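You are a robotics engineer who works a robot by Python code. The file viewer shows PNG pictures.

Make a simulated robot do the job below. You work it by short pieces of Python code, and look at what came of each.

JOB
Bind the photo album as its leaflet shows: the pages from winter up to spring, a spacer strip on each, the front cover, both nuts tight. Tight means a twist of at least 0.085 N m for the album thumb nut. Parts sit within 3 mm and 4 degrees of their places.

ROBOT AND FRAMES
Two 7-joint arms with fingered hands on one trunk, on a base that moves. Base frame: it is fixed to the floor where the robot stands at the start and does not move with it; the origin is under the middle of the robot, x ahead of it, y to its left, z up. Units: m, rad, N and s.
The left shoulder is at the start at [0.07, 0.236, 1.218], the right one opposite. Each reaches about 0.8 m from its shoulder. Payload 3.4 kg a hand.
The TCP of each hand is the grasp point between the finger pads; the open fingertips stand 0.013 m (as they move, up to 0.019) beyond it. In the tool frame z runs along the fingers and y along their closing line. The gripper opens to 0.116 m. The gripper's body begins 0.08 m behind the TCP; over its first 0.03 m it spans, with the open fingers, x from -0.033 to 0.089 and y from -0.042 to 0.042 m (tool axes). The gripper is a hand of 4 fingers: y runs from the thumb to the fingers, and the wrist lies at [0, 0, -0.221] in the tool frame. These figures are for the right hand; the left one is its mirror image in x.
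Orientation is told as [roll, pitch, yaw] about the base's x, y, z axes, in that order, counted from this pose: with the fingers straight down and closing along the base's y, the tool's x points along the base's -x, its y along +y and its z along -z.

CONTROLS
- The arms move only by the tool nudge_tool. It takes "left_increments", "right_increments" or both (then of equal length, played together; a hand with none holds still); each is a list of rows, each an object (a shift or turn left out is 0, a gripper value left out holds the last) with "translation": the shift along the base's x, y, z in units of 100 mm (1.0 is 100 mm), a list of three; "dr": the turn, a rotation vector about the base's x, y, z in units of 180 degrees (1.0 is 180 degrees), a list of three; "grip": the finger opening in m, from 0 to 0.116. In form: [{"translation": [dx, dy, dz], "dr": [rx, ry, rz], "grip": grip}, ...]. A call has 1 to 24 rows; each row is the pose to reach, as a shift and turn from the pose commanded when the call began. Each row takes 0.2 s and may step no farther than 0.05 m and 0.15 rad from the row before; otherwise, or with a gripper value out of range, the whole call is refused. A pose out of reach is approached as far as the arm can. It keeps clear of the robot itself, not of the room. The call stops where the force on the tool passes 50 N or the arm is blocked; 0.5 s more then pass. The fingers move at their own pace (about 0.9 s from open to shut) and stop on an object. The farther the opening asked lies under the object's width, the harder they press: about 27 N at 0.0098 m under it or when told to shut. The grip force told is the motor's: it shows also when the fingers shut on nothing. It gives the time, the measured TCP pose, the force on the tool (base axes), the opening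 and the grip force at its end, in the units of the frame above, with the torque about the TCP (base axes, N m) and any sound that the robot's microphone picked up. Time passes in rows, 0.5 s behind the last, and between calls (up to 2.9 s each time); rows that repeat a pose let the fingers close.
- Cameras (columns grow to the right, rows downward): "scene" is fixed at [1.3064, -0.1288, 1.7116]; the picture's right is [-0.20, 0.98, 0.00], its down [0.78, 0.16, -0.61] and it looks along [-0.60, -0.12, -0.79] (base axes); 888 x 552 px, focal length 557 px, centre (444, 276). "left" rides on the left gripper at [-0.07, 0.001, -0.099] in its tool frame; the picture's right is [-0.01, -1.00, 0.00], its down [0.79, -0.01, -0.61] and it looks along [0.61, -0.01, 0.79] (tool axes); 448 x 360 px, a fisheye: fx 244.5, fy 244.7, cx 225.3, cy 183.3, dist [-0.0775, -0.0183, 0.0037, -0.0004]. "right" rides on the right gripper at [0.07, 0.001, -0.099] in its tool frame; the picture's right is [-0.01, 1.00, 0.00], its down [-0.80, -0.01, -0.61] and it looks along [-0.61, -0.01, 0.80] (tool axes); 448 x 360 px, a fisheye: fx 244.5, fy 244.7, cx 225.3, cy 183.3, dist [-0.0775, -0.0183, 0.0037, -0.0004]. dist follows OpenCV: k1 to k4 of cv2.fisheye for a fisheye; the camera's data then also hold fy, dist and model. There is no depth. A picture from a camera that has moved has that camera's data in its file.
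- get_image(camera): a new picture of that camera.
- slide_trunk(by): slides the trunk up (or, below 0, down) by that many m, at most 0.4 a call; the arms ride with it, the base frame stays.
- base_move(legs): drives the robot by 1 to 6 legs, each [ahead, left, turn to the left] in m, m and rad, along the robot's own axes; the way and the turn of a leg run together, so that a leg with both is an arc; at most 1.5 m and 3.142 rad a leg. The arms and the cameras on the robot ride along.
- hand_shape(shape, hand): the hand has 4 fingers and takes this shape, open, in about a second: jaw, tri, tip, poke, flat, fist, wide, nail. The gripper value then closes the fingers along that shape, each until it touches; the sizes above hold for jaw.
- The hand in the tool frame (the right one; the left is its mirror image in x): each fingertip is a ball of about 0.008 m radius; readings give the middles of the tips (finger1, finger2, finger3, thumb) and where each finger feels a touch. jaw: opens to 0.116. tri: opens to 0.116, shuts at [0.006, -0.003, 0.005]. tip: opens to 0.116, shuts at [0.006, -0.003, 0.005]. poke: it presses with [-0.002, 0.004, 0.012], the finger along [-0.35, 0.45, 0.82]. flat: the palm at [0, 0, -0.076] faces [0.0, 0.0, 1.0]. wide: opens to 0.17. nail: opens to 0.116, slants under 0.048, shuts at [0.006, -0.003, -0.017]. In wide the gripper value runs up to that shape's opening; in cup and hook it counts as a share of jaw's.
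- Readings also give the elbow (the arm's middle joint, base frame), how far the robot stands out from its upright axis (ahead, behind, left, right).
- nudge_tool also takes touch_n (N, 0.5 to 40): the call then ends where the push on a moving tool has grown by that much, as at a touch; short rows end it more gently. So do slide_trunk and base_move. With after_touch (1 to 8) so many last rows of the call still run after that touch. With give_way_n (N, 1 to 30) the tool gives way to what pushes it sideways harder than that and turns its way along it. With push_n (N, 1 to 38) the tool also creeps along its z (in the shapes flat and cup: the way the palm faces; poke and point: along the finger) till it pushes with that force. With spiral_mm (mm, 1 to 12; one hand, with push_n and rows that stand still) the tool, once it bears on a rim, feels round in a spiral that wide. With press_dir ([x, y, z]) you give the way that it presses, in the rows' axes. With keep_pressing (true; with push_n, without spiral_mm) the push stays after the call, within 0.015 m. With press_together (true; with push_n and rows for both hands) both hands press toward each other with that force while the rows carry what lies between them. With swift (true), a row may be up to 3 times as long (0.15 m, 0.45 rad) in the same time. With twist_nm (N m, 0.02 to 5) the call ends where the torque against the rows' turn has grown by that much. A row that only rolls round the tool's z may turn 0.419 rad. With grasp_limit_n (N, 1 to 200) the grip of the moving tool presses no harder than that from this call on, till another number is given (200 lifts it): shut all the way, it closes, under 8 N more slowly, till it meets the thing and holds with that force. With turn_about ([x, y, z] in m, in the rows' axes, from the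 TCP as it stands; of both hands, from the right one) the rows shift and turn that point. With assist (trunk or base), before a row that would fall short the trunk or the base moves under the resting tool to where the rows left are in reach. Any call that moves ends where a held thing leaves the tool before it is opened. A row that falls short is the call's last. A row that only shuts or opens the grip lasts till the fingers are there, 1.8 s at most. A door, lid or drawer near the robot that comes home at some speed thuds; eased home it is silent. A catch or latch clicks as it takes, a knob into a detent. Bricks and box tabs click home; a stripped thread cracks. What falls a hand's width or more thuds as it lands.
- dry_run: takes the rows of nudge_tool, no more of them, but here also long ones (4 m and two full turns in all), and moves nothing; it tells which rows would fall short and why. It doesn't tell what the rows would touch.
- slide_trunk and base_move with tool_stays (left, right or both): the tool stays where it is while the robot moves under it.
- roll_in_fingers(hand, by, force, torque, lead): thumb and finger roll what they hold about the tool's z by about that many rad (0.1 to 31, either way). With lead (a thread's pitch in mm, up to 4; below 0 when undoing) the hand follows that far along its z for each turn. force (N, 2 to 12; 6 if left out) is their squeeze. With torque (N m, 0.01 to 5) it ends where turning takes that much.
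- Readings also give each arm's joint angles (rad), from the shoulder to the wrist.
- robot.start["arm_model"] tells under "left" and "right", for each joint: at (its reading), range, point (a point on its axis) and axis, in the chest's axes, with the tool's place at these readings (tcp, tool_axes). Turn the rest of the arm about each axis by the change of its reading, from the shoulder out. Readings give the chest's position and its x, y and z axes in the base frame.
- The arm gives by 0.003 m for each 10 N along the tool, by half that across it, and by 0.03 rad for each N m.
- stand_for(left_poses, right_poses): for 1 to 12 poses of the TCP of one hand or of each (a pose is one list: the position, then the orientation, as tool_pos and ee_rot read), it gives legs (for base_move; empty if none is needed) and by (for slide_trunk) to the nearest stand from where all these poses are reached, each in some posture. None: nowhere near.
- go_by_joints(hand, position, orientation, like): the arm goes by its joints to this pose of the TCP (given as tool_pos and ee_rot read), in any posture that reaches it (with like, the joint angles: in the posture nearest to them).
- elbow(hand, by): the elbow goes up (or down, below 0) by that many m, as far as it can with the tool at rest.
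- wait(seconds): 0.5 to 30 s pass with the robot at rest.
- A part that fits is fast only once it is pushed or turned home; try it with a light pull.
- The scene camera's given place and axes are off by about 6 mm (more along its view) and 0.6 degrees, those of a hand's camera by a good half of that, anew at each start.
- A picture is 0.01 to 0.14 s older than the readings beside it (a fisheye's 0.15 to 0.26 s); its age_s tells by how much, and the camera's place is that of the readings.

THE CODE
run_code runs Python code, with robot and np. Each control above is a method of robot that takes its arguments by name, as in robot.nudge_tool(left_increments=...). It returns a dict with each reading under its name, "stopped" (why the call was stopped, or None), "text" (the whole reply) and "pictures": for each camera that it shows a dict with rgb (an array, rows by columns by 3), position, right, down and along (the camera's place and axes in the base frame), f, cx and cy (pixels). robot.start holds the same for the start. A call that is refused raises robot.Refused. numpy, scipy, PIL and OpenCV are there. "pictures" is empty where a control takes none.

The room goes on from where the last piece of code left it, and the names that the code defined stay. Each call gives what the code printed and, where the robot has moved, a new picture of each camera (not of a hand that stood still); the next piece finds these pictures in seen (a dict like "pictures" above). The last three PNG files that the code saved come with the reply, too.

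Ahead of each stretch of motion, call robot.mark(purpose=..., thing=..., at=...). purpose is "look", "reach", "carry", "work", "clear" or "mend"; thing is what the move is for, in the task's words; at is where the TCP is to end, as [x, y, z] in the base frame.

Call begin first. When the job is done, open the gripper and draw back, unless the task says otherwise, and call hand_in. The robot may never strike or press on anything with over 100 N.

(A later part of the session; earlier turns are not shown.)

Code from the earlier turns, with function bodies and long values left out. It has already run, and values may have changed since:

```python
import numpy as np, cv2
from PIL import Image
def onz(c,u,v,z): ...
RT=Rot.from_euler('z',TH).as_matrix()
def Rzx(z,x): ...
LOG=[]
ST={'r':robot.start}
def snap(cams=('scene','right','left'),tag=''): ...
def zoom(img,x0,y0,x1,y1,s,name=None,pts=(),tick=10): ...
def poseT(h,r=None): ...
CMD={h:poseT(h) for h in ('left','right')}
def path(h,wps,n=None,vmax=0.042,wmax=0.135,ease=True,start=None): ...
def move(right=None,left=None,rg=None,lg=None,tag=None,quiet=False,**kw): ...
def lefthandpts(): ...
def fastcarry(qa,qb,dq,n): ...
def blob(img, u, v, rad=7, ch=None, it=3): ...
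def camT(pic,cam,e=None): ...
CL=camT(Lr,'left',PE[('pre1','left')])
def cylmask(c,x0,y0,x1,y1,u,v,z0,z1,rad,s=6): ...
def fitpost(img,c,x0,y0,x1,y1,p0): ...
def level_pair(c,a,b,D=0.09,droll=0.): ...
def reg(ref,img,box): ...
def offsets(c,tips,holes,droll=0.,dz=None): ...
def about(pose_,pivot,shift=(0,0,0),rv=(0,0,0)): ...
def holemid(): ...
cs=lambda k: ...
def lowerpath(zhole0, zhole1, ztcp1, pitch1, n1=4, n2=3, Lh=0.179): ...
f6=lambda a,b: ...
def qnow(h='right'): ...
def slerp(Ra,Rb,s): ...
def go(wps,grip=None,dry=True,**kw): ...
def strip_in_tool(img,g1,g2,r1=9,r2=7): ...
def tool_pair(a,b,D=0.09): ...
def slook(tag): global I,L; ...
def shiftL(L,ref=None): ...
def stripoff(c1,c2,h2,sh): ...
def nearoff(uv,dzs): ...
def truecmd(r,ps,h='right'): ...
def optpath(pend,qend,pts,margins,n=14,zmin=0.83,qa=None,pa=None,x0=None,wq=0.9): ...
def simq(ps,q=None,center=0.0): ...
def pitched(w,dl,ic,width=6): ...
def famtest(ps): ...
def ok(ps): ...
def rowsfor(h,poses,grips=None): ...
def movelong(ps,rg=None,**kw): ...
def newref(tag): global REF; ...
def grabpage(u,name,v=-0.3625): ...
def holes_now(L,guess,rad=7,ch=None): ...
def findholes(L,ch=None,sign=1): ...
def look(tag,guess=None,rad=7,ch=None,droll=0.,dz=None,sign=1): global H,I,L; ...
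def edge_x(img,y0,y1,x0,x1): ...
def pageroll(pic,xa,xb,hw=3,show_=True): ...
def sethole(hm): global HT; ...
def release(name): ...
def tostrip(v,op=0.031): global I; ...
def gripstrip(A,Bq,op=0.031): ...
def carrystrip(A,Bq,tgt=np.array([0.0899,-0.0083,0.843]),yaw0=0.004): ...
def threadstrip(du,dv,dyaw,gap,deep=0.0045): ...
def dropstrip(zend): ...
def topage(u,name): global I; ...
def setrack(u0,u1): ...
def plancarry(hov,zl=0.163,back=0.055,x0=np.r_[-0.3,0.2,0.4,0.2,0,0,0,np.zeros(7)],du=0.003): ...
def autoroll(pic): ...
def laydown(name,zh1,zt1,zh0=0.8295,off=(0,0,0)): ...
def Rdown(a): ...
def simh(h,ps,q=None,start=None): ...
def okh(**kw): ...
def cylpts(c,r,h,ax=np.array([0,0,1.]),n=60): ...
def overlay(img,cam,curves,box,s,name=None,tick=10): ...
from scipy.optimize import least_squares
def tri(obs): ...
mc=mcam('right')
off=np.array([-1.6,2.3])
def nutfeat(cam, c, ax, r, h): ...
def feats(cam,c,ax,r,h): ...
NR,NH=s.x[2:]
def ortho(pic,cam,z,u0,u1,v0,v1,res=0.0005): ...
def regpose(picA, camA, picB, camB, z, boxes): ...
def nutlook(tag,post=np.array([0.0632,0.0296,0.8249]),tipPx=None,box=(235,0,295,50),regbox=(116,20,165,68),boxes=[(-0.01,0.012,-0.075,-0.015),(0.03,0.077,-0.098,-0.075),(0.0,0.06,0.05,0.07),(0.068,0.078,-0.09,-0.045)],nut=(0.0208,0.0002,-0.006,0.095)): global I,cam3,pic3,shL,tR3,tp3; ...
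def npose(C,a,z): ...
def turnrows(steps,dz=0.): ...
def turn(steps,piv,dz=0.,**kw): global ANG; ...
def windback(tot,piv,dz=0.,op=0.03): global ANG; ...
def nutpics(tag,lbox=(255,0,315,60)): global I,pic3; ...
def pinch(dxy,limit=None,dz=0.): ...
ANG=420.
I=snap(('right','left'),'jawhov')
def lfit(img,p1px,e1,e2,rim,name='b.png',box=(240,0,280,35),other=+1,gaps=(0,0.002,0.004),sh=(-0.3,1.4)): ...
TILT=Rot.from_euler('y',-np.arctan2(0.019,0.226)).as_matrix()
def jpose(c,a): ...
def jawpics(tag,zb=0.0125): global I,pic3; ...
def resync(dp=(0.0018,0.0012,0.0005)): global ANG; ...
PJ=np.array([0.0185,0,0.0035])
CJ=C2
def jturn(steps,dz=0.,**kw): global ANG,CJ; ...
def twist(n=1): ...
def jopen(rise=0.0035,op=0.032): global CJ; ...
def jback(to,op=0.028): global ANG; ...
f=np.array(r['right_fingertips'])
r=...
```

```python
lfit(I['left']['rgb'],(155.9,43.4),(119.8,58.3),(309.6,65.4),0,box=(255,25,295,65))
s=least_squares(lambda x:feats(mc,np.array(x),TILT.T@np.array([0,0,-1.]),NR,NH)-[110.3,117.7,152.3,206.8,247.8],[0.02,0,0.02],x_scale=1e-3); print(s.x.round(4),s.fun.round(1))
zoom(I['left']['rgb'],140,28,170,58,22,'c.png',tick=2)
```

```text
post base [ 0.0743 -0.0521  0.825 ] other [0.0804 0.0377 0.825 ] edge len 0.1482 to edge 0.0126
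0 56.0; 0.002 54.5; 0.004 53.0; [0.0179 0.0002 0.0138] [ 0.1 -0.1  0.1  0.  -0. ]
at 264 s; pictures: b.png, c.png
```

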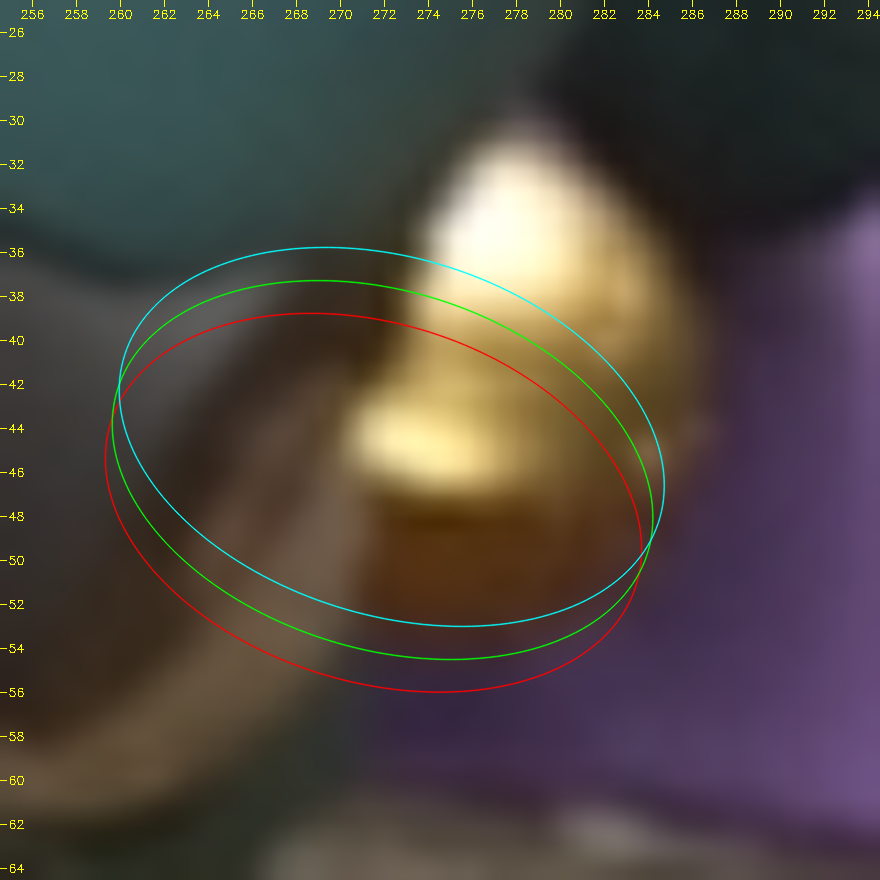

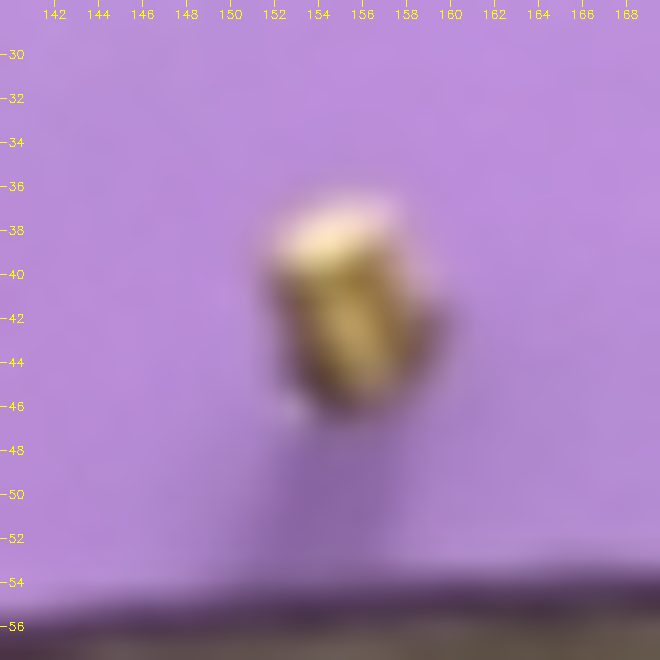

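```python
def jpinch(dxy=(0,0),sink=0.0028):
    global CJ
    CJ=CJ+Rdown(ANG)@np.array([dxy[0],dxy[1],0])
    ps=[jpose(CJ-[0,0,z],ANG) for z in (0,sink*0.4,sink*0.75,sink)]
    r=move(right=ps,rg=[0.0]*4); CJ=CJ-[0,0,sink]; print(r['right_fingertips']); return r
def stroke(to=110.,tw=0.09,dz=-0.0006):
    while ANG-to>5:
        tot=min(ANG-to,192.); n=int(np.ceil((tot-8)/8.4)); r=jturn([4]+[(tot-8)/n]*n+[4],dz=dz*tot/305,twist_nm=tw)
        if r is None or r['stopped']: return r
    return r
r=jpinch()
if not r['stopped']: r=stroke()
jawpics('jturn3'); twist(1)
```

```text
t 265.9 stopped None
right pos [0.0731 0.0229 0.8409] err mm [2.7 2.5 0.4] rot err [-0.0015 -0.0002 -0.0016] F [-0.4 -0.7  1.1] M [-0.025 -0.026  0.05 ] w 0.0108 gf 27.5 
   q [1.499, 0.185, -2.047, 2.082, -1.941, 1.26, -2.105] elbow [-0.184 -0.04   1.184] chest z 1.2158
  * right_touch [[0.0182, 0.0105, 0.0035], None, None, [0.0191, -0.0088, 0.0028]]
  * right joints allow a turn about the tool's z of [5.76, -0.873]
[[0.0188, 0.0126, 0.004], [-0.0185, 0.004, 0.0028], [-0.0196, -0.0063, 0.0037], [0.0179, -0.0134, 0.0033]]
t 271.4 stopped None
right pos [0.0952 0.0502 0.8393] err mm [ 1.1  2.5 -0.9] rot err [0.0031 0.0069 0.0057] F [-2.6 -1.3  1.3] M [-0.043  0.144  0.08 ] w 0.0108 gf 26.9 
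   q [1.019, 0.325, -1.679, 2.077, -2.119, 1.518, 1.019] elbow [-0.219 -0.001  1.074] chest z 1.2158
  * right_touch [[0.0205, 0.0107, 0.0043], None, None, [0.018, -0.0089, 0.0027]]
  * right joints allow a turn about the tool's z of [2.618, -4.189]
turned 192.0 ANG 223.0 [[0.0188, 0.0126, 0.004], [-0.0185, 0.004, 0.0028], [-0.0196, -0.0063, 0.0037], [0.0177, -0.0131, 0.0033]]
t 274.8 stopped None
right pos [0.0893 0.0204 0.8406] err mm [2.2 2.2 0.7] rot err [ 0.006  -0.0052  0.004 ] F [1.4 0.1 1.1] M [0.105 0.034 0.06 ] w 0.0108 gf 27.3 
   q [0.661, 0.319, -1.396, 2.08, -2.487, 1.784, 2.77] elbow [-0.219  0.059  1.009] chest z 1.216
  * right_touch [[0.0203, 0.0104, 0.0048], None, None, [0.0186, -0.0105, 0.0039]]
  * right joints allow a turn about the tool's z of [0.524, -6.283]
turned 113.0 ANG 110.0 [[0.0188, 0.0126, 0.004], [-0.0185, 0.004, 0.0028], [-0.0196, -0.0063, 0.0037], [0.0173, -0.013, 0.0029]]
F [1.08 0.26 1.07] Mz tcp [0.07] M at nut [0.1   0.015 0.09 ] gf 26.8 touch [[0.0197, 0.0101, 0.0047], None, None, [0.0193, -0.0098, 0.0039]]
at 275 s; pictures: scene, right, a.png, b.png
```

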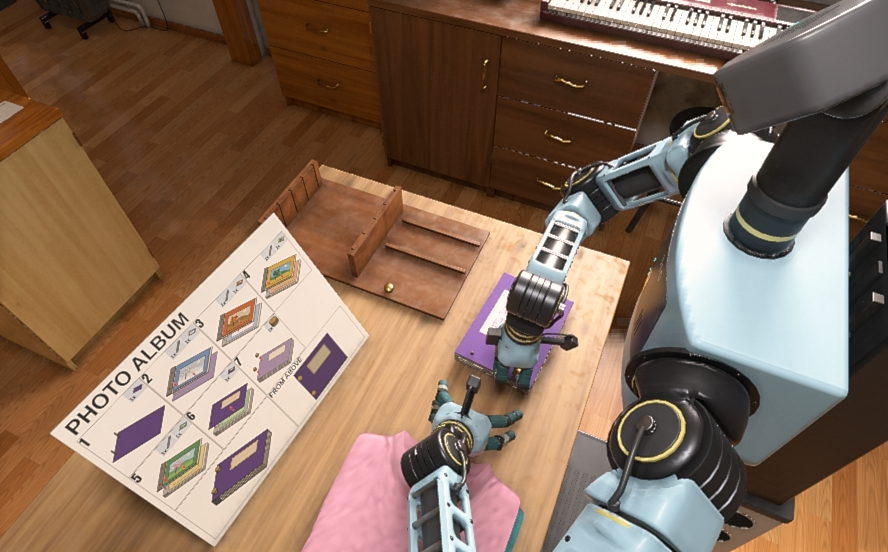

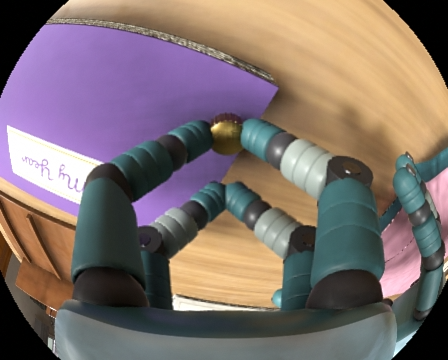

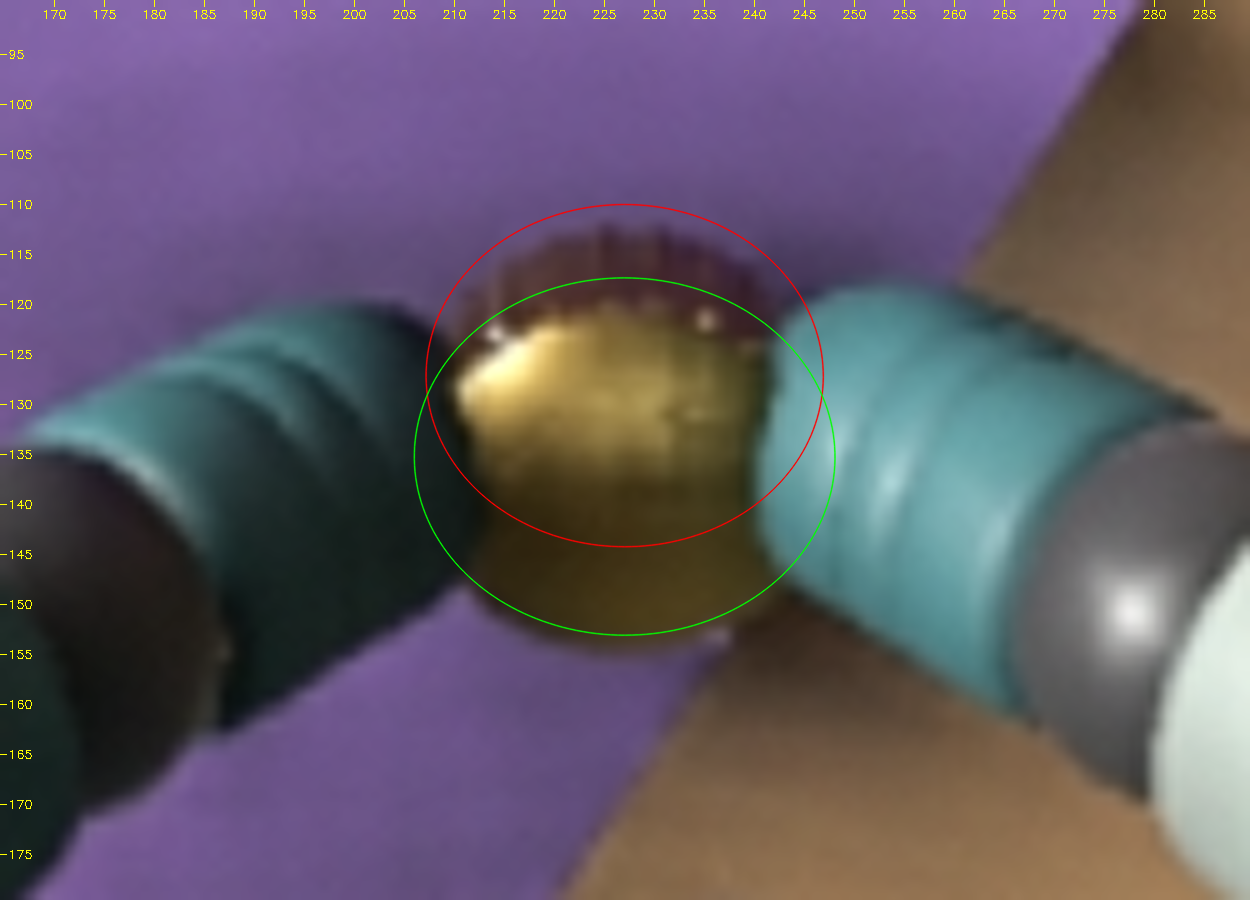

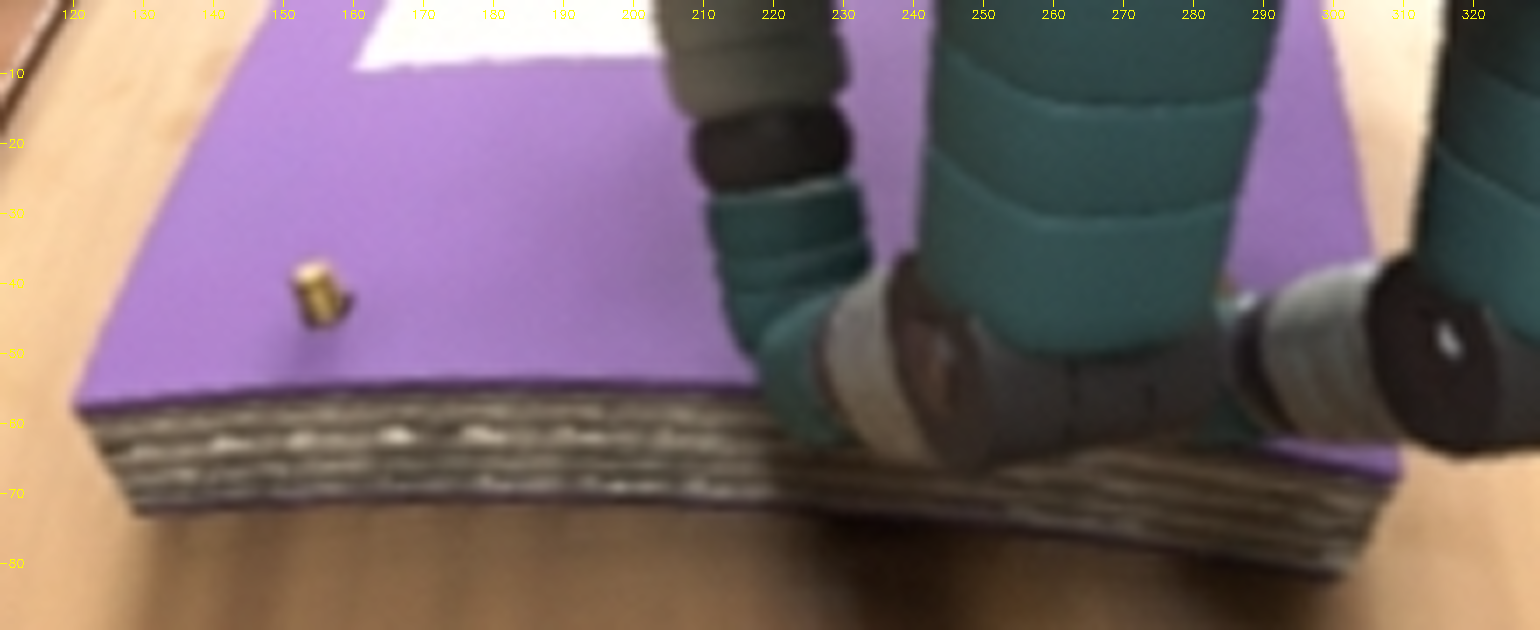

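```python
r=jopen(0.0034)
f=np.array(r['right_fingertips'])
if f[0,1]>0.019 and f[3,1]<-0.019 and not r.get('right_touch'):
    r=jback(415.)
Lprev=I['left']
jawpics('jback2')
Lb1=[e for e in LOG if e['cam']=='left' and e['tag']=='jback1'][-1]['pic']
Image.fromarray(np.hstack([zoom(Lb1['rgb'],260,22,315,85,13,tick=5),zoom(I['left']['rgb'],260,22,315,85,13,tick=5)])).save('c.png')
print('nut',reg(Lb1['rgb'],I['left']['rgb'],(275,34,289,56)),'stack',reg(Lb1['rgb'],I['left']['rgb'],(285,68,312,86)),reg(Lb1['rgb'],I['left']['rgb'],(120,62,150,78)),'post1',reg(Lb1['rgb'],I['left']['rgb'],(148,33,162,42)))
```

```text
t 277.3 stopped None
right pos [0.0894 0.0203 0.8435] err mm [2.4 2.  0.2] rot err [ 0.0006 -0.0019  0.0036] F [-0.4 -0.2 -0.1] M [-0.004  0.02   0.   ] w 0.0336 gf 0.0 
   q [0.665, 0.319, -1.393, 2.087, -2.485, 1.794, 2.773] elbow [-0.217  0.061  1.008] chest z 1.216
  * right joints allow a turn about the tool's z of [0.524, -6.283]
[[0.0191, 0.0239, 0.0054], [-0.019, 0.0249, 0.005], [-0.02, -0.0247, 0.005], [0.019, -0.0263, 0.0058]]
t 280.9 stopped None
right pos [0.0727 0.0218 0.8436] err mm [2.2 1.4 0.3] rot err [-0.0004 -0.0021  0.0075] F [-0.9 -0.2  0.3] M [ 0.01   0.002 -0.01 ] w 0.0266 gf 0.1 
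   q [1.506, 0.187, -2.042, 2.086, -1.929, 1.26, -2.117] elbow [-0.188 -0.043  1.188] chest z 1.216
  * right joints allow a turn about the tool's z of [5.76, -0.873]
[[0.0196, 0.0219, 0.0049], [-0.019, 0.0209, 0.0048], [-0.0191, -0.0219, 0.0055], [0.0188, -0.0224, 0.0047]]
nut [-0.3481  1.4797] stack [-1.5824  0.9215] [-0.0566  0.0641] post1 [-0.2882  0.0503]
at 281 s; pictures: scene, right, a.png, b.png, c.png
```

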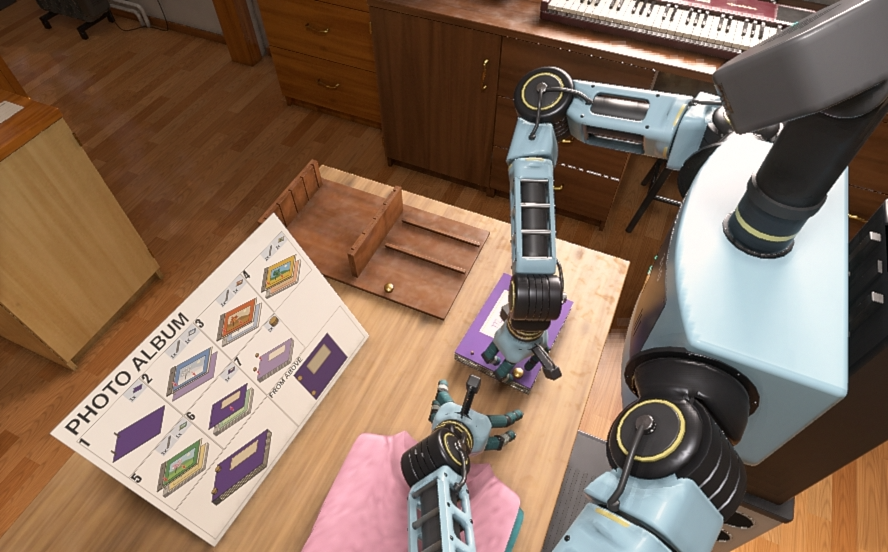

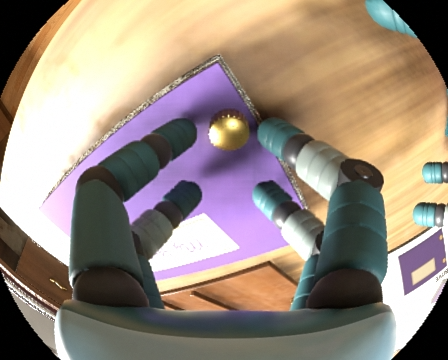

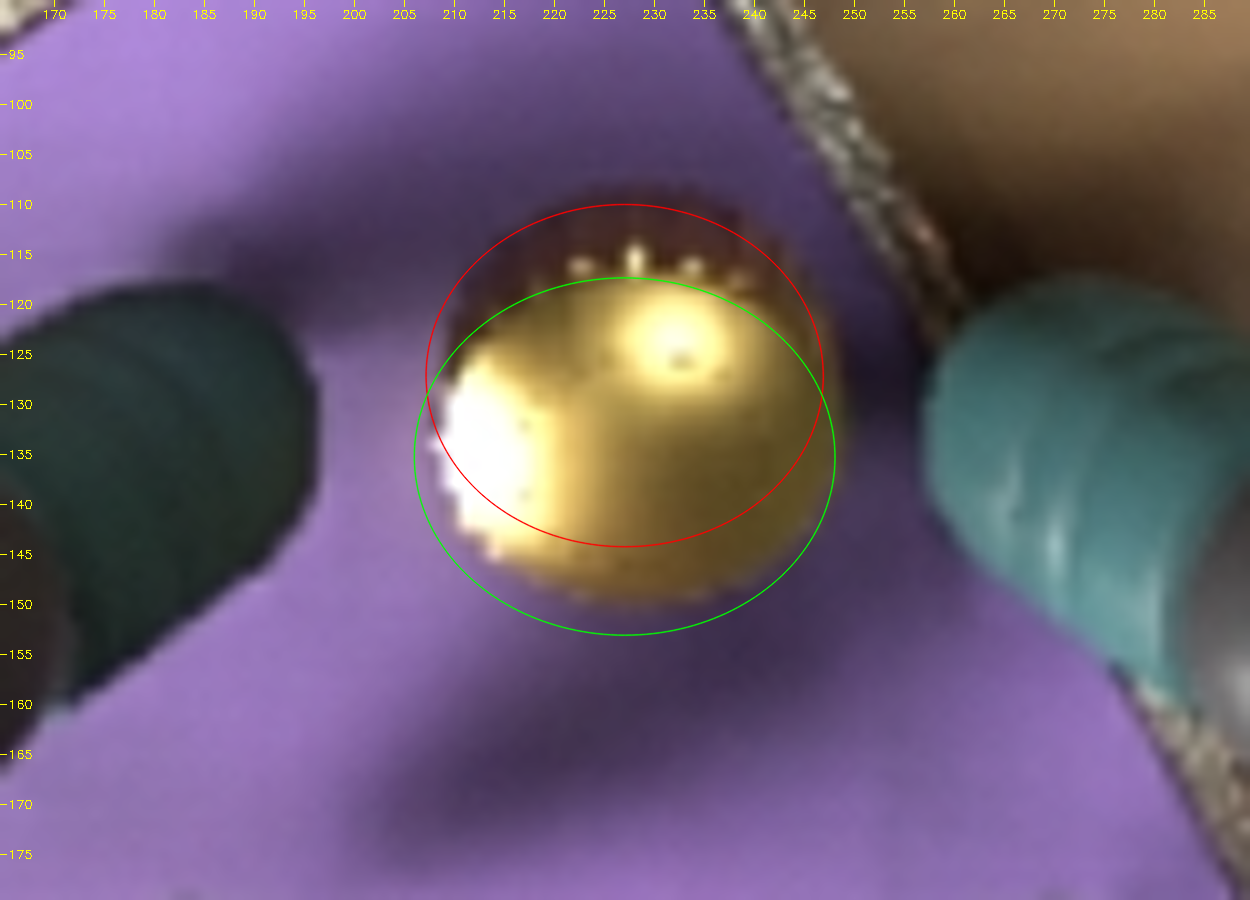

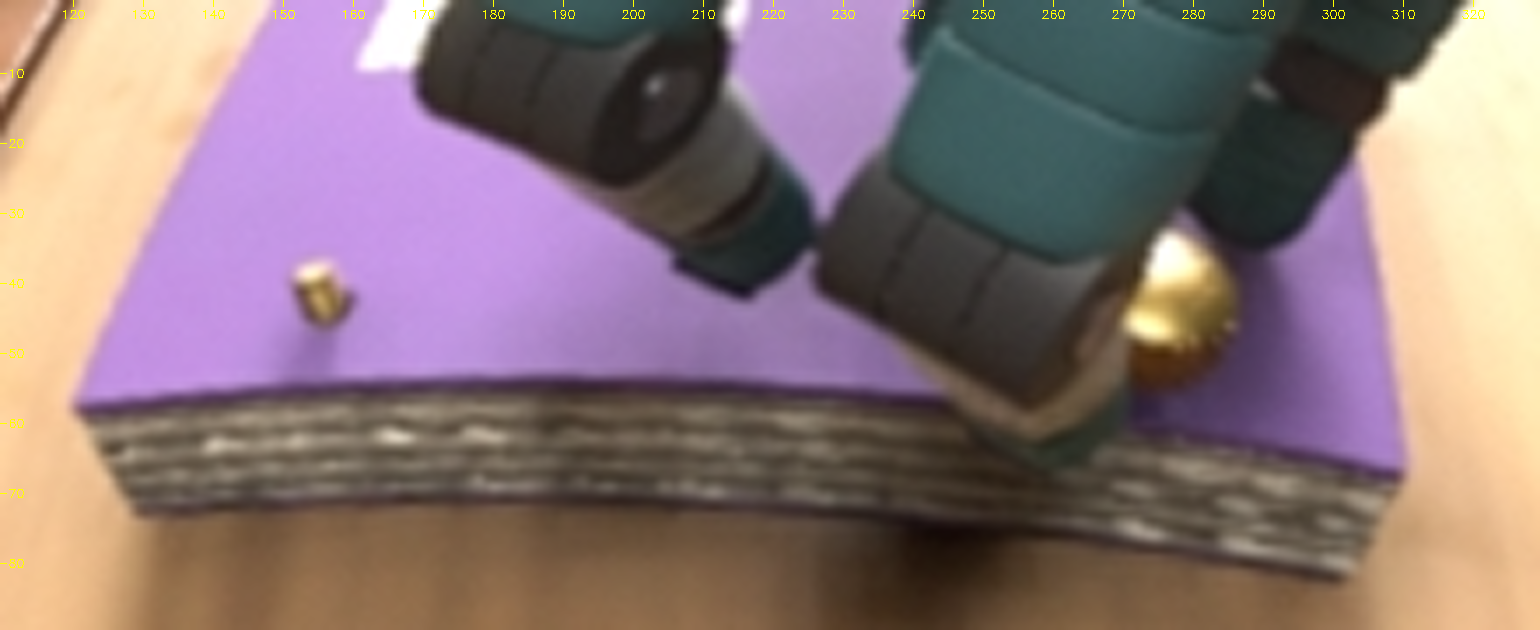

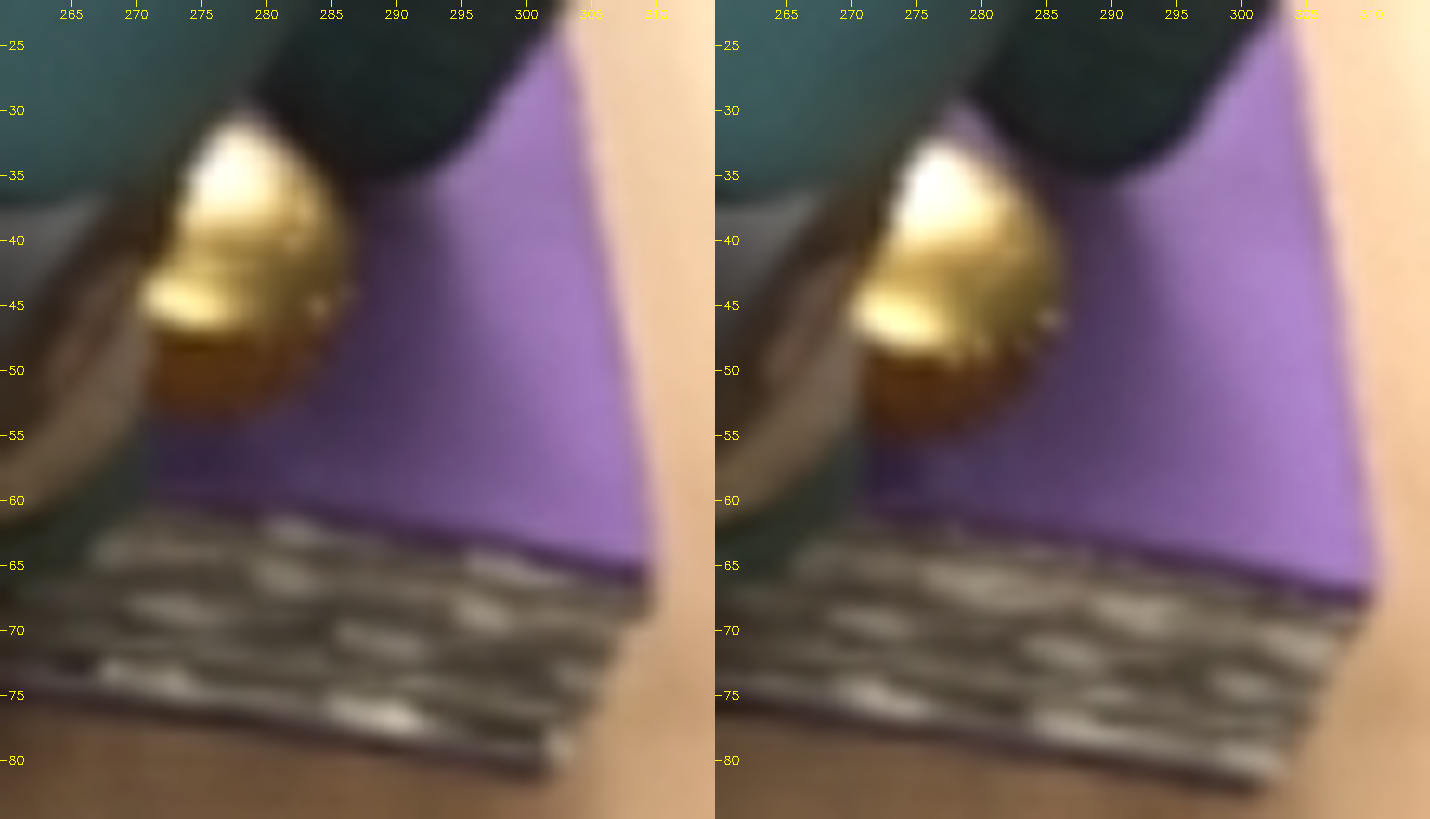

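```python
def jpinch(dxy=(0,0),sink=(0.0008,0.0012,0.0016,0.0018)):
    global CJ
    CJ=CJ+Rdown(ANG)@np.array([dxy[0],dxy[1],0])
    ps=[jpose(CJ-[0,0,z],ANG) for z in sink]
    r=move(right=ps,rg=[0.0]*len(ps)); CJ=CJ-[0,0,sink[-1]]; print(r['right_fingertips']); return r
r=jpinch((0.0005,0.0005))
if not r['stopped']: r=stroke(to=415-192,tw=0.09,dz=0)
jawpics('jturn4'); twist(1)
```

```text
t 282.2 stopped None
right pos [0.0742 0.0228 0.8426] err mm [3.  2.2 1.1] rot err [ 0.0029 -0.0008  0.0052] F [ 2.3  0.2 -0.1] M [ 0.002 -0.01  -0.01 ] w 0.0077 gf 26.6 
   q [1.501, 0.182, -2.042, 2.079, -1.93, 1.258, -2.115] elbow [-0.184 -0.047  1.188] chest z 1.216
  * right_touch [[0.0173, 0.0099, 0.0057], None, None, [0.0175, -0.0101, 0.0046]]
  * right joints allow a turn about the tool's z of [5.76, -0.873]
[[0.0187, 0.0136, 0.0055], [-0.0187, 0.006, 0.0039], [-0.0182, -0.0047, 0.004], [0.019, -0.0135, 0.0037]]
t 285.1 stopped stopped in row 13 (right hand): the held thing left the tool; the commanded pose is now the measured one
right pos [0.0671 0.0467 0.8426] err mm [-27.8  -1.1   1.1] rot err [-0.0002  0.0023  1.8993] F [-0.1 -0.1  0.2] M [-0.002  0.01  -0.03 ] w 0.0002 gf 0.1 
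   q [1.312, 0.26, -1.906, 2.082, -1.934, 1.417, -0.75] elbow [-0.205 -0.031  1.138] chest z 1.216
  * right joints allow a turn about the tool's z of [4.189, -2.269]
  * stopped in row 13 (right hand) the held thing left the tool; the commanded pose is now the measured one
t 285.1 stopped stopped in row 13 (right hand): the held thing left the tool; the commanded pose is now the measured one
right pos [0.0671 0.0467 0.8426] err mm [1.5 2.7 1.1] rot err [-0.0017  0.0011  0.    ] F [-0.1 -0.1  0.2] M [-0.002  0.01  -0.03 ] w 0.0002 gf 0.1 
   q [1.312, 0.26, -1.906, 2.082, -1.934, 1.417, -0.75] elbow [-0.205 -0.031  1.138] chest z 1.216
  * right joints allow a turn about the tool's z of [4.189, -2.269]
  * stopped in row 13 (right hand) the held thing left the tool; the commanded pose is now the measured one
turned 83.2 ANG 331.8 [[0.0191, 0.006, 0.0043], [-0.0189, 0.0057, 0.0055], [-0.0187, -0.0062, 0.0049], [0.0191, -0.009, 0.0039]]
F [-0.07  0.02  0.62] Mz tcp [0.] M at nut [-0.011  0.037  0.   ] gf 26.3 touch None
at 286 s; pictures: scene, right, a.png, b.png
```

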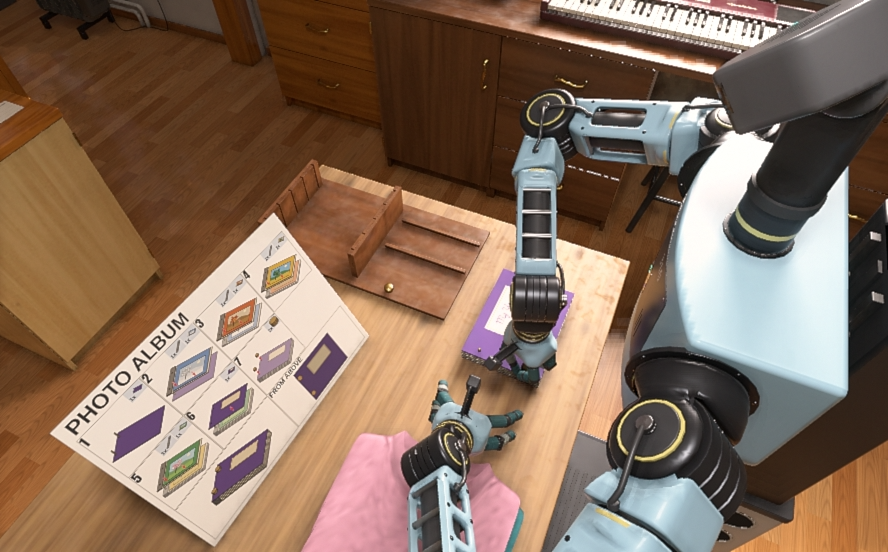

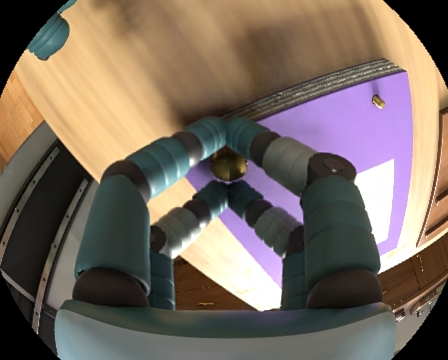

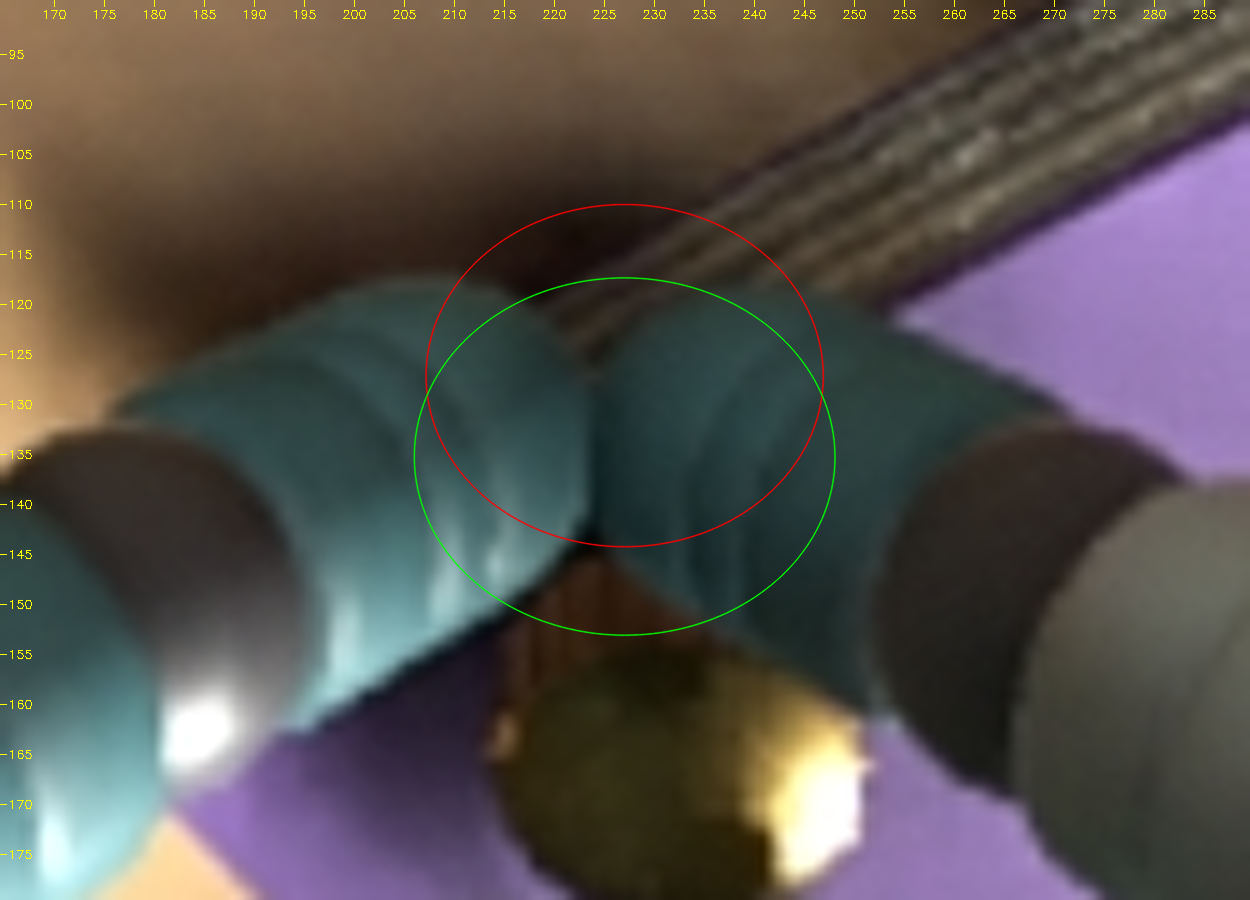

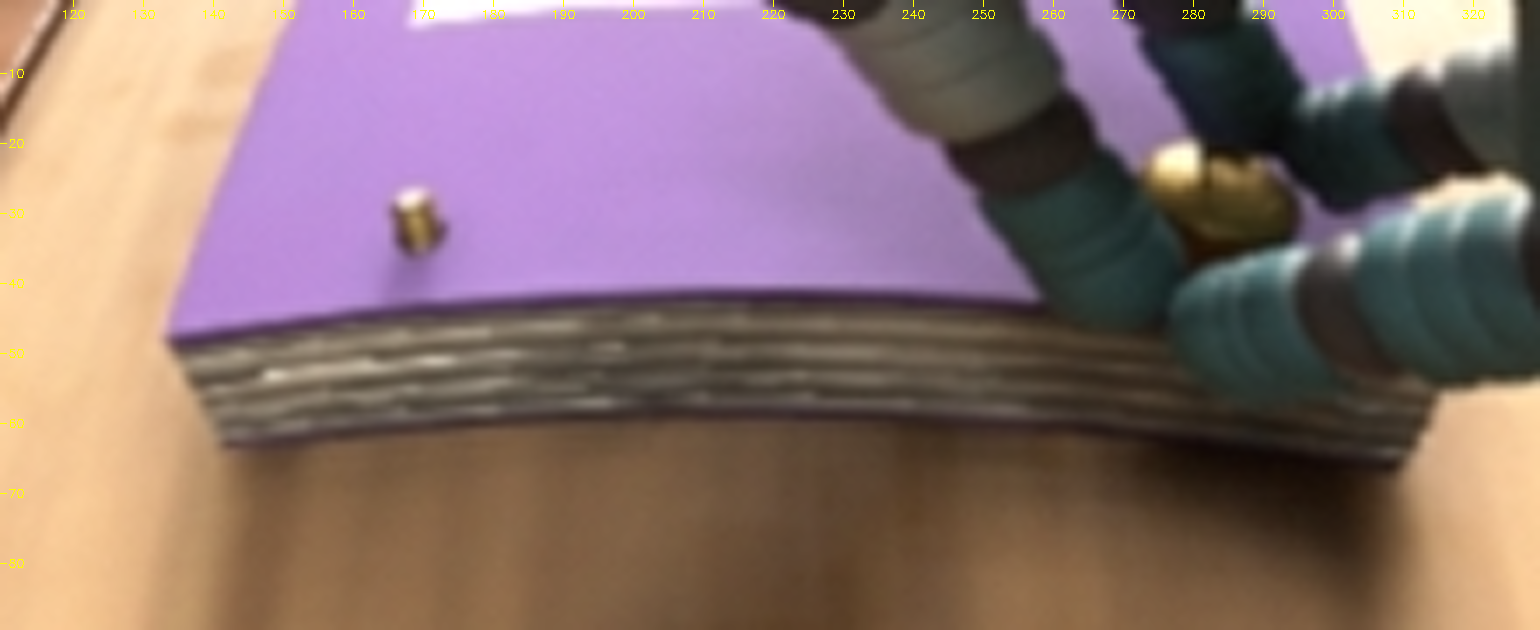

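```python
I=snap(('right','left'),'slip3'); pic3=I['right']
zoom(pic3['rgb'],195,130,275,200,12,'a.png',tick=5)
AX=TILT.T@np.array([0,0,-1.])
def Rhold(head,pitch):
    h=np.radians(head); p=np.radians(pitch); z=np.array([np.cos(h)*np.cos(p),np.sin(h)*np.cos(p),-np.sin(p)])
    return Rzx(z,(-np.cos(h)*np.sin(p),-np.sin(h)*np.sin(p),-np.cos(p)))
print(onz(CL,*(np.array([168.7,27.6])+[-0.3,1.4]-off),0.832))
for head,pitch in ((120,55),(130,55),(135,50),(145,55)):
    Rh=Rhold(head,pitch); tg=np.array([-0.005,-0.052,0.858])
    ps=path('left',[((0.17,-0.075,0.875),slerp(CMD['left'][1],Rh,0.25)),((0.07,-0.115,0.888),slerp(CMD['left'][1],Rh,0.75)),(tg,Rh)])
    s=simh('left',ps); print(head,pitch,len(ps),okh(left=ps),s[-1].round(2))
    pts=np.array([[x,y,z] for x in(-0.03,0.03) for y,z in((0.015,0.008),(-0.015,0.008),(0.06,-0.033),(-0.06,-0.033),(0.045,-0.1),(-0.045,-0.1))]+[[-0.089,0,-0.11]])
    P=tg-[0,0,0.007]+pts@Rh.T; print('   min dist to post2',np.hypot(*(P[:,:2]-[0.066,0.048]).T).round(3),'tips',(tg+Rh@[0.019,0,0.005]).round(3))
```

```text
[ 0.063  -0.0419  0.832 ]
120 55 10 left hand would fall short: row 7, 8, 9, 10 (row 7: joint 7 at its end (1 is at the shoulder); short by 0.024 m and 0.105 rad; another posture of the arm reaches the last pose; with assist the robot looks for a place from which the rows are in reach)
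left fingertips at the last pose, as now bent (base frame): [[0.65, -0.165, 0.866], [0.659, -0.195, 0.844], [0.785, -0.155, 0.843], [0.776, -0.126, 0.865]] [ 0.97  0.11 -1.33  1.26 -1.58  1.52 -2.98  0.03]
   min dist to post2 [0.128 0.099 0.177 0.069 0.178 0.107 0.145 0.12  0.196 0.108 0.205 0.149 0.119] tips [ 0.001 -0.063  0.843]
130 55 9 ok [ 1.14  0.21 -1.58  1.39 -1.36  1.24 -2.96  0.  ]
   min dist to post2 [0.134 0.104 0.18  0.064 0.176 0.097 0.143 0.116 0.194 0.095 0.199 0.135 0.121] tips [ 0.003 -0.062  0.843]
135 50 9 ok [ 1.1   0.26 -1.56  1.4  -1.31  1.19 -2.95  0.  ]
   min dist to post2 [0.136 0.106 0.182 0.064 0.177 0.098 0.141 0.113 0.192 0.089 0.198 0.132 0.123] tips [ 0.003 -0.06   0.842]
145 55 9 ok [ 1.12  0.33 -1.59  1.56 -1.46  1.07 -2.66  0.  ]
   min dist to post2 [0.141 0.112 0.183 0.063 0.171 0.084 0.139 0.109 0.188 0.076 0.186 0.112 0.123] tips [ 0.005 -0.059  0.843]
at 286 s; pictures: scene, a.png
```

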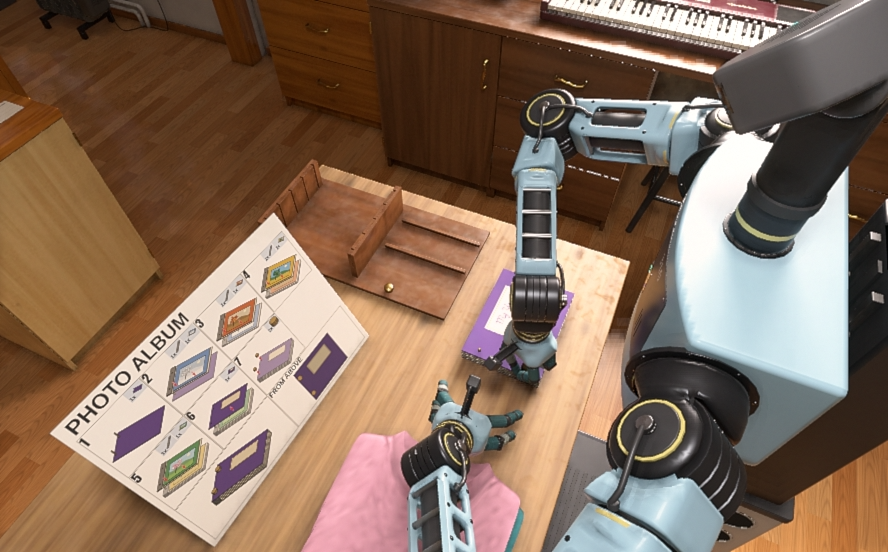

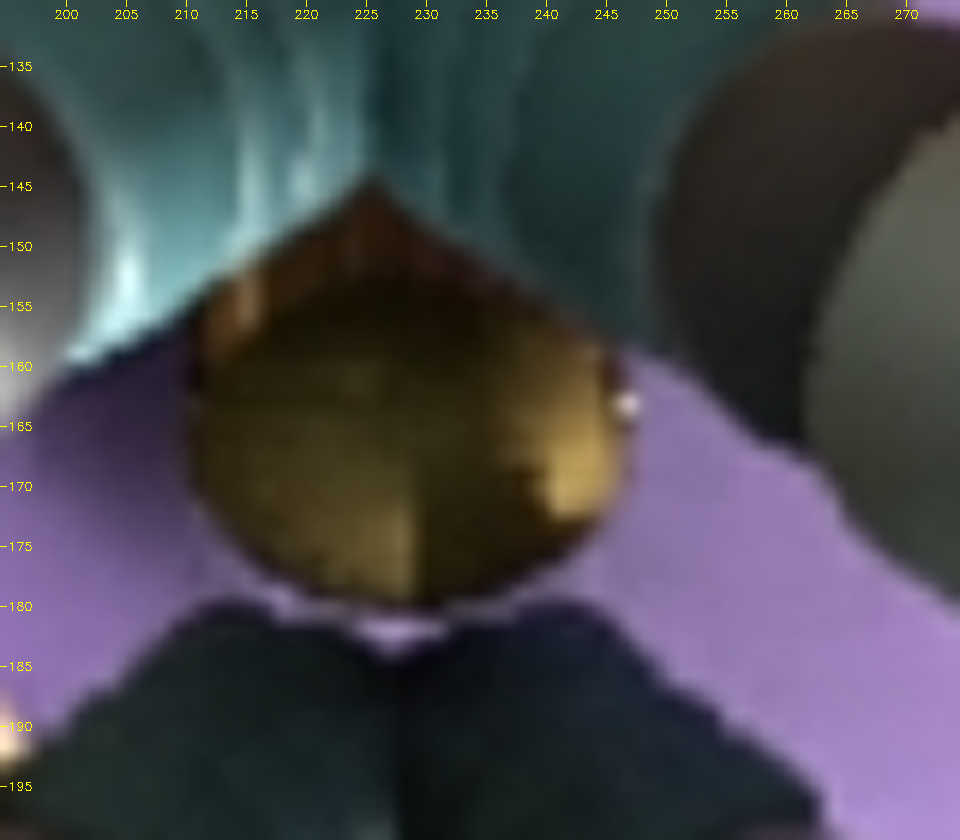

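```python
s=least_squares(lambda x:feats(mc,np.array(x),AX,NR,NH)[1:]-[152.3,180.2,209.6,247.5],[0.0,0,0.015],x_scale=1e-3); print(s.x.round(4),s.fun.round(1)); cn=s.x
print('with z from the arm', least_squares(lambda x:feats(mc,np.r_[x,0.0158],AX,NR,NH)[1:]-[152.3,180.2,209.6,247.5],[0.0,0],x_scale=1e-3).x)
for head,pitch,tg in ((135,50,(-0.04,-0.045,0.858)),(140,50,(-0.045,-0.047,0.858)),(145,48,(-0.055,-0.047,0.858))):
    Rh=Rhold(head,pitch); tg=np.array(tg)
    ps=path('left',[((0.17,-0.075,0.875),slerp(CMD['left'][1],Rh,0.25)),((0.06,-0.115,0.888),slerp(CMD['left'][1],Rh,0.75)),(tg,Rh)])
    s=simh('left',ps); print(head,pitch,len(ps),okh(left=ps),s[-1].round(2))
    P=tg-[0,0,0.007]+pts@Rh.T; print('   min dist to post2',np.hypot(*(P[:,:2]-[0.066,0.048]).T).round(3),'tips',(tg+Rh@[0.019,0.008,0.005]).round(3),(tg+Rh@[0.019,-0.008,0.005]).round(3))
print('cover edge',onz(CL,*(np.array([133,48])+[-0.3,1.4]-off),0.825),onz(CL,*(np.array([151,0])+[-0.3,1.4]-off),0.825))
```

```text
[-0.0018  0.0008  0.0166] [-0.6  0.6  0.5 -0.5]
with z from the arm [-0.0013  0.0008]
135 50 10 ok [ 1.1   0.15 -1.57  1.33 -1.32  1.17 -2.92  0.  ]
   min dist to post2 [0.16  0.131 0.201 0.081 0.188 0.101 0.156 0.126 0.204 0.088 0.201 0.124 0.141] tips [-0.038 -0.059  0.842] [-0.026 -0.047  0.842]
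140 50 9 ok [ 1.1   0.18 -1.57  1.37 -1.35  1.1  -2.82  0.  ]
   min dist to post2 [0.167 0.139 0.206 0.088 0.19  0.101 0.159 0.129 0.205 0.087 0.199 0.118 0.146] tips [-0.041 -0.06   0.842] [-0.031 -0.048  0.842]
145 48 10 ok [ 1.08  0.19 -1.57  1.4  -1.36  1.03 -2.75  0.  ]
   min dist to post2 [0.178 0.151 0.212 0.098 0.192 0.102 0.165 0.135 0.207 0.087 0.197 0.112 0.152] tips [-0.051 -0.06   0.842] [-0.042 -0.047  0.842]
cover edge [ 0.0756 -0.0718  0.825 ] [ 0.0023 -0.0713  0.825 ]
at 286 s; pictures: scene
```

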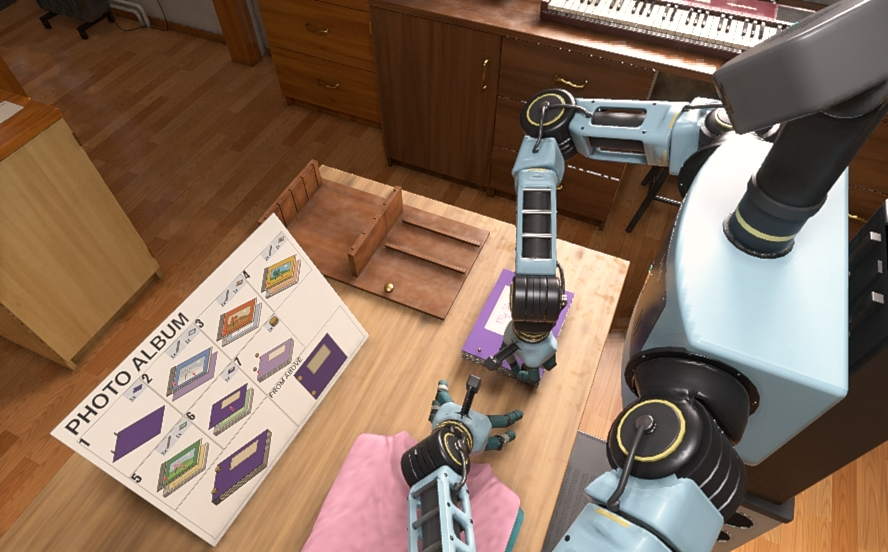

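```python
pr,Rr=poseT('right'); p0,R0c=CMD['right']
CN=p0+R0c@cn; CJ=np.r_[CN[:2],CJ[2]+0.0012]; PJ=np.array([0.0188,0,0.0035]); print(CN,CJ,ANG)
pin0=p0+R0c@PJ; rs=[(p0+[0,0,z],R0c) for z in (0,0.0005,0.001,0.0015)]
n=10
for i in range(n):
    f=min(1,(i+1)/4); f=f*f*(3-2*f); c=pin0+(CJ-pin0)*f; c[2]=CJ[2]+0.0005*(i<n-2); rs.append(jpose(c,ANG+(415-ANG)*(i+1)/n))
RhA=Rhold(137,50); HA=np.array([-0.05,-0.04,0.856])
ls=path('left',[((0.175,-0.07,0.872),slerp(CMD['left'][1],RhA,0.2)),((0.06,-0.12,0.888),slerp(CMD['left'][1],RhA,0.75)),((-0.035,-0.062,0.872),RhA),(HA,RhA)],n=14)
print(okh(left=ls,right=rs), max(np.linalg.norm(a[0]-b[0]) for a,b in zip(ls,ls[1:])))
# smallest distance between the two hands' outline points on the way
HP=np.array([[x,y,z] for x in(-0.03,0.03) for y,z in((0.02,0.008),(-0.02,0.008),(0.062,-0.033),(-0.062,-0.033),(0.045,-0.1),(-0.045,-0.1),(0.035,-0.16),(-0.035,-0.16),(0.035,-0.22),(-0.035,-0.22))]+[[0.089,0,-0.11],[0.07,0,-0.1]])
from scipy.spatial.distance import cdist
print([round(float(cdist(a[0]+(HP*[-1,1,1])@a[1].T,b[0]+HP@b[1].T).min()),3) for a,b in zip(ls,rs)])
print([round(float(cdist(HA-[0,0,0.006]+(HP*[-1,1,1])@RhA.T,b[0]+HP@b[1].T).min()),3) for b in [jpose(CJ,a) for a in range(415,100,-20)]])
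```

```text
[0.0624 0.0448 0.8252] [0.0624 0.0448 0.8377] 331.8237525891616
ok 0.027201532927953437
[0.065, 0.053, 0.044, 0.041, 0.054, 0.066, 0.067, 0.069, 0.06, 0.043, 0.035, 0.028, 0.044, 0.04]
[0.037, 0.033, 0.024, 0.028, 0.017, 0.024, 0.03, 0.03, 0.031, 0.016, 0.037, 0.044, 0.027, 0.026, 0.028, 0.022]
at 286 s; pictures: scene
```

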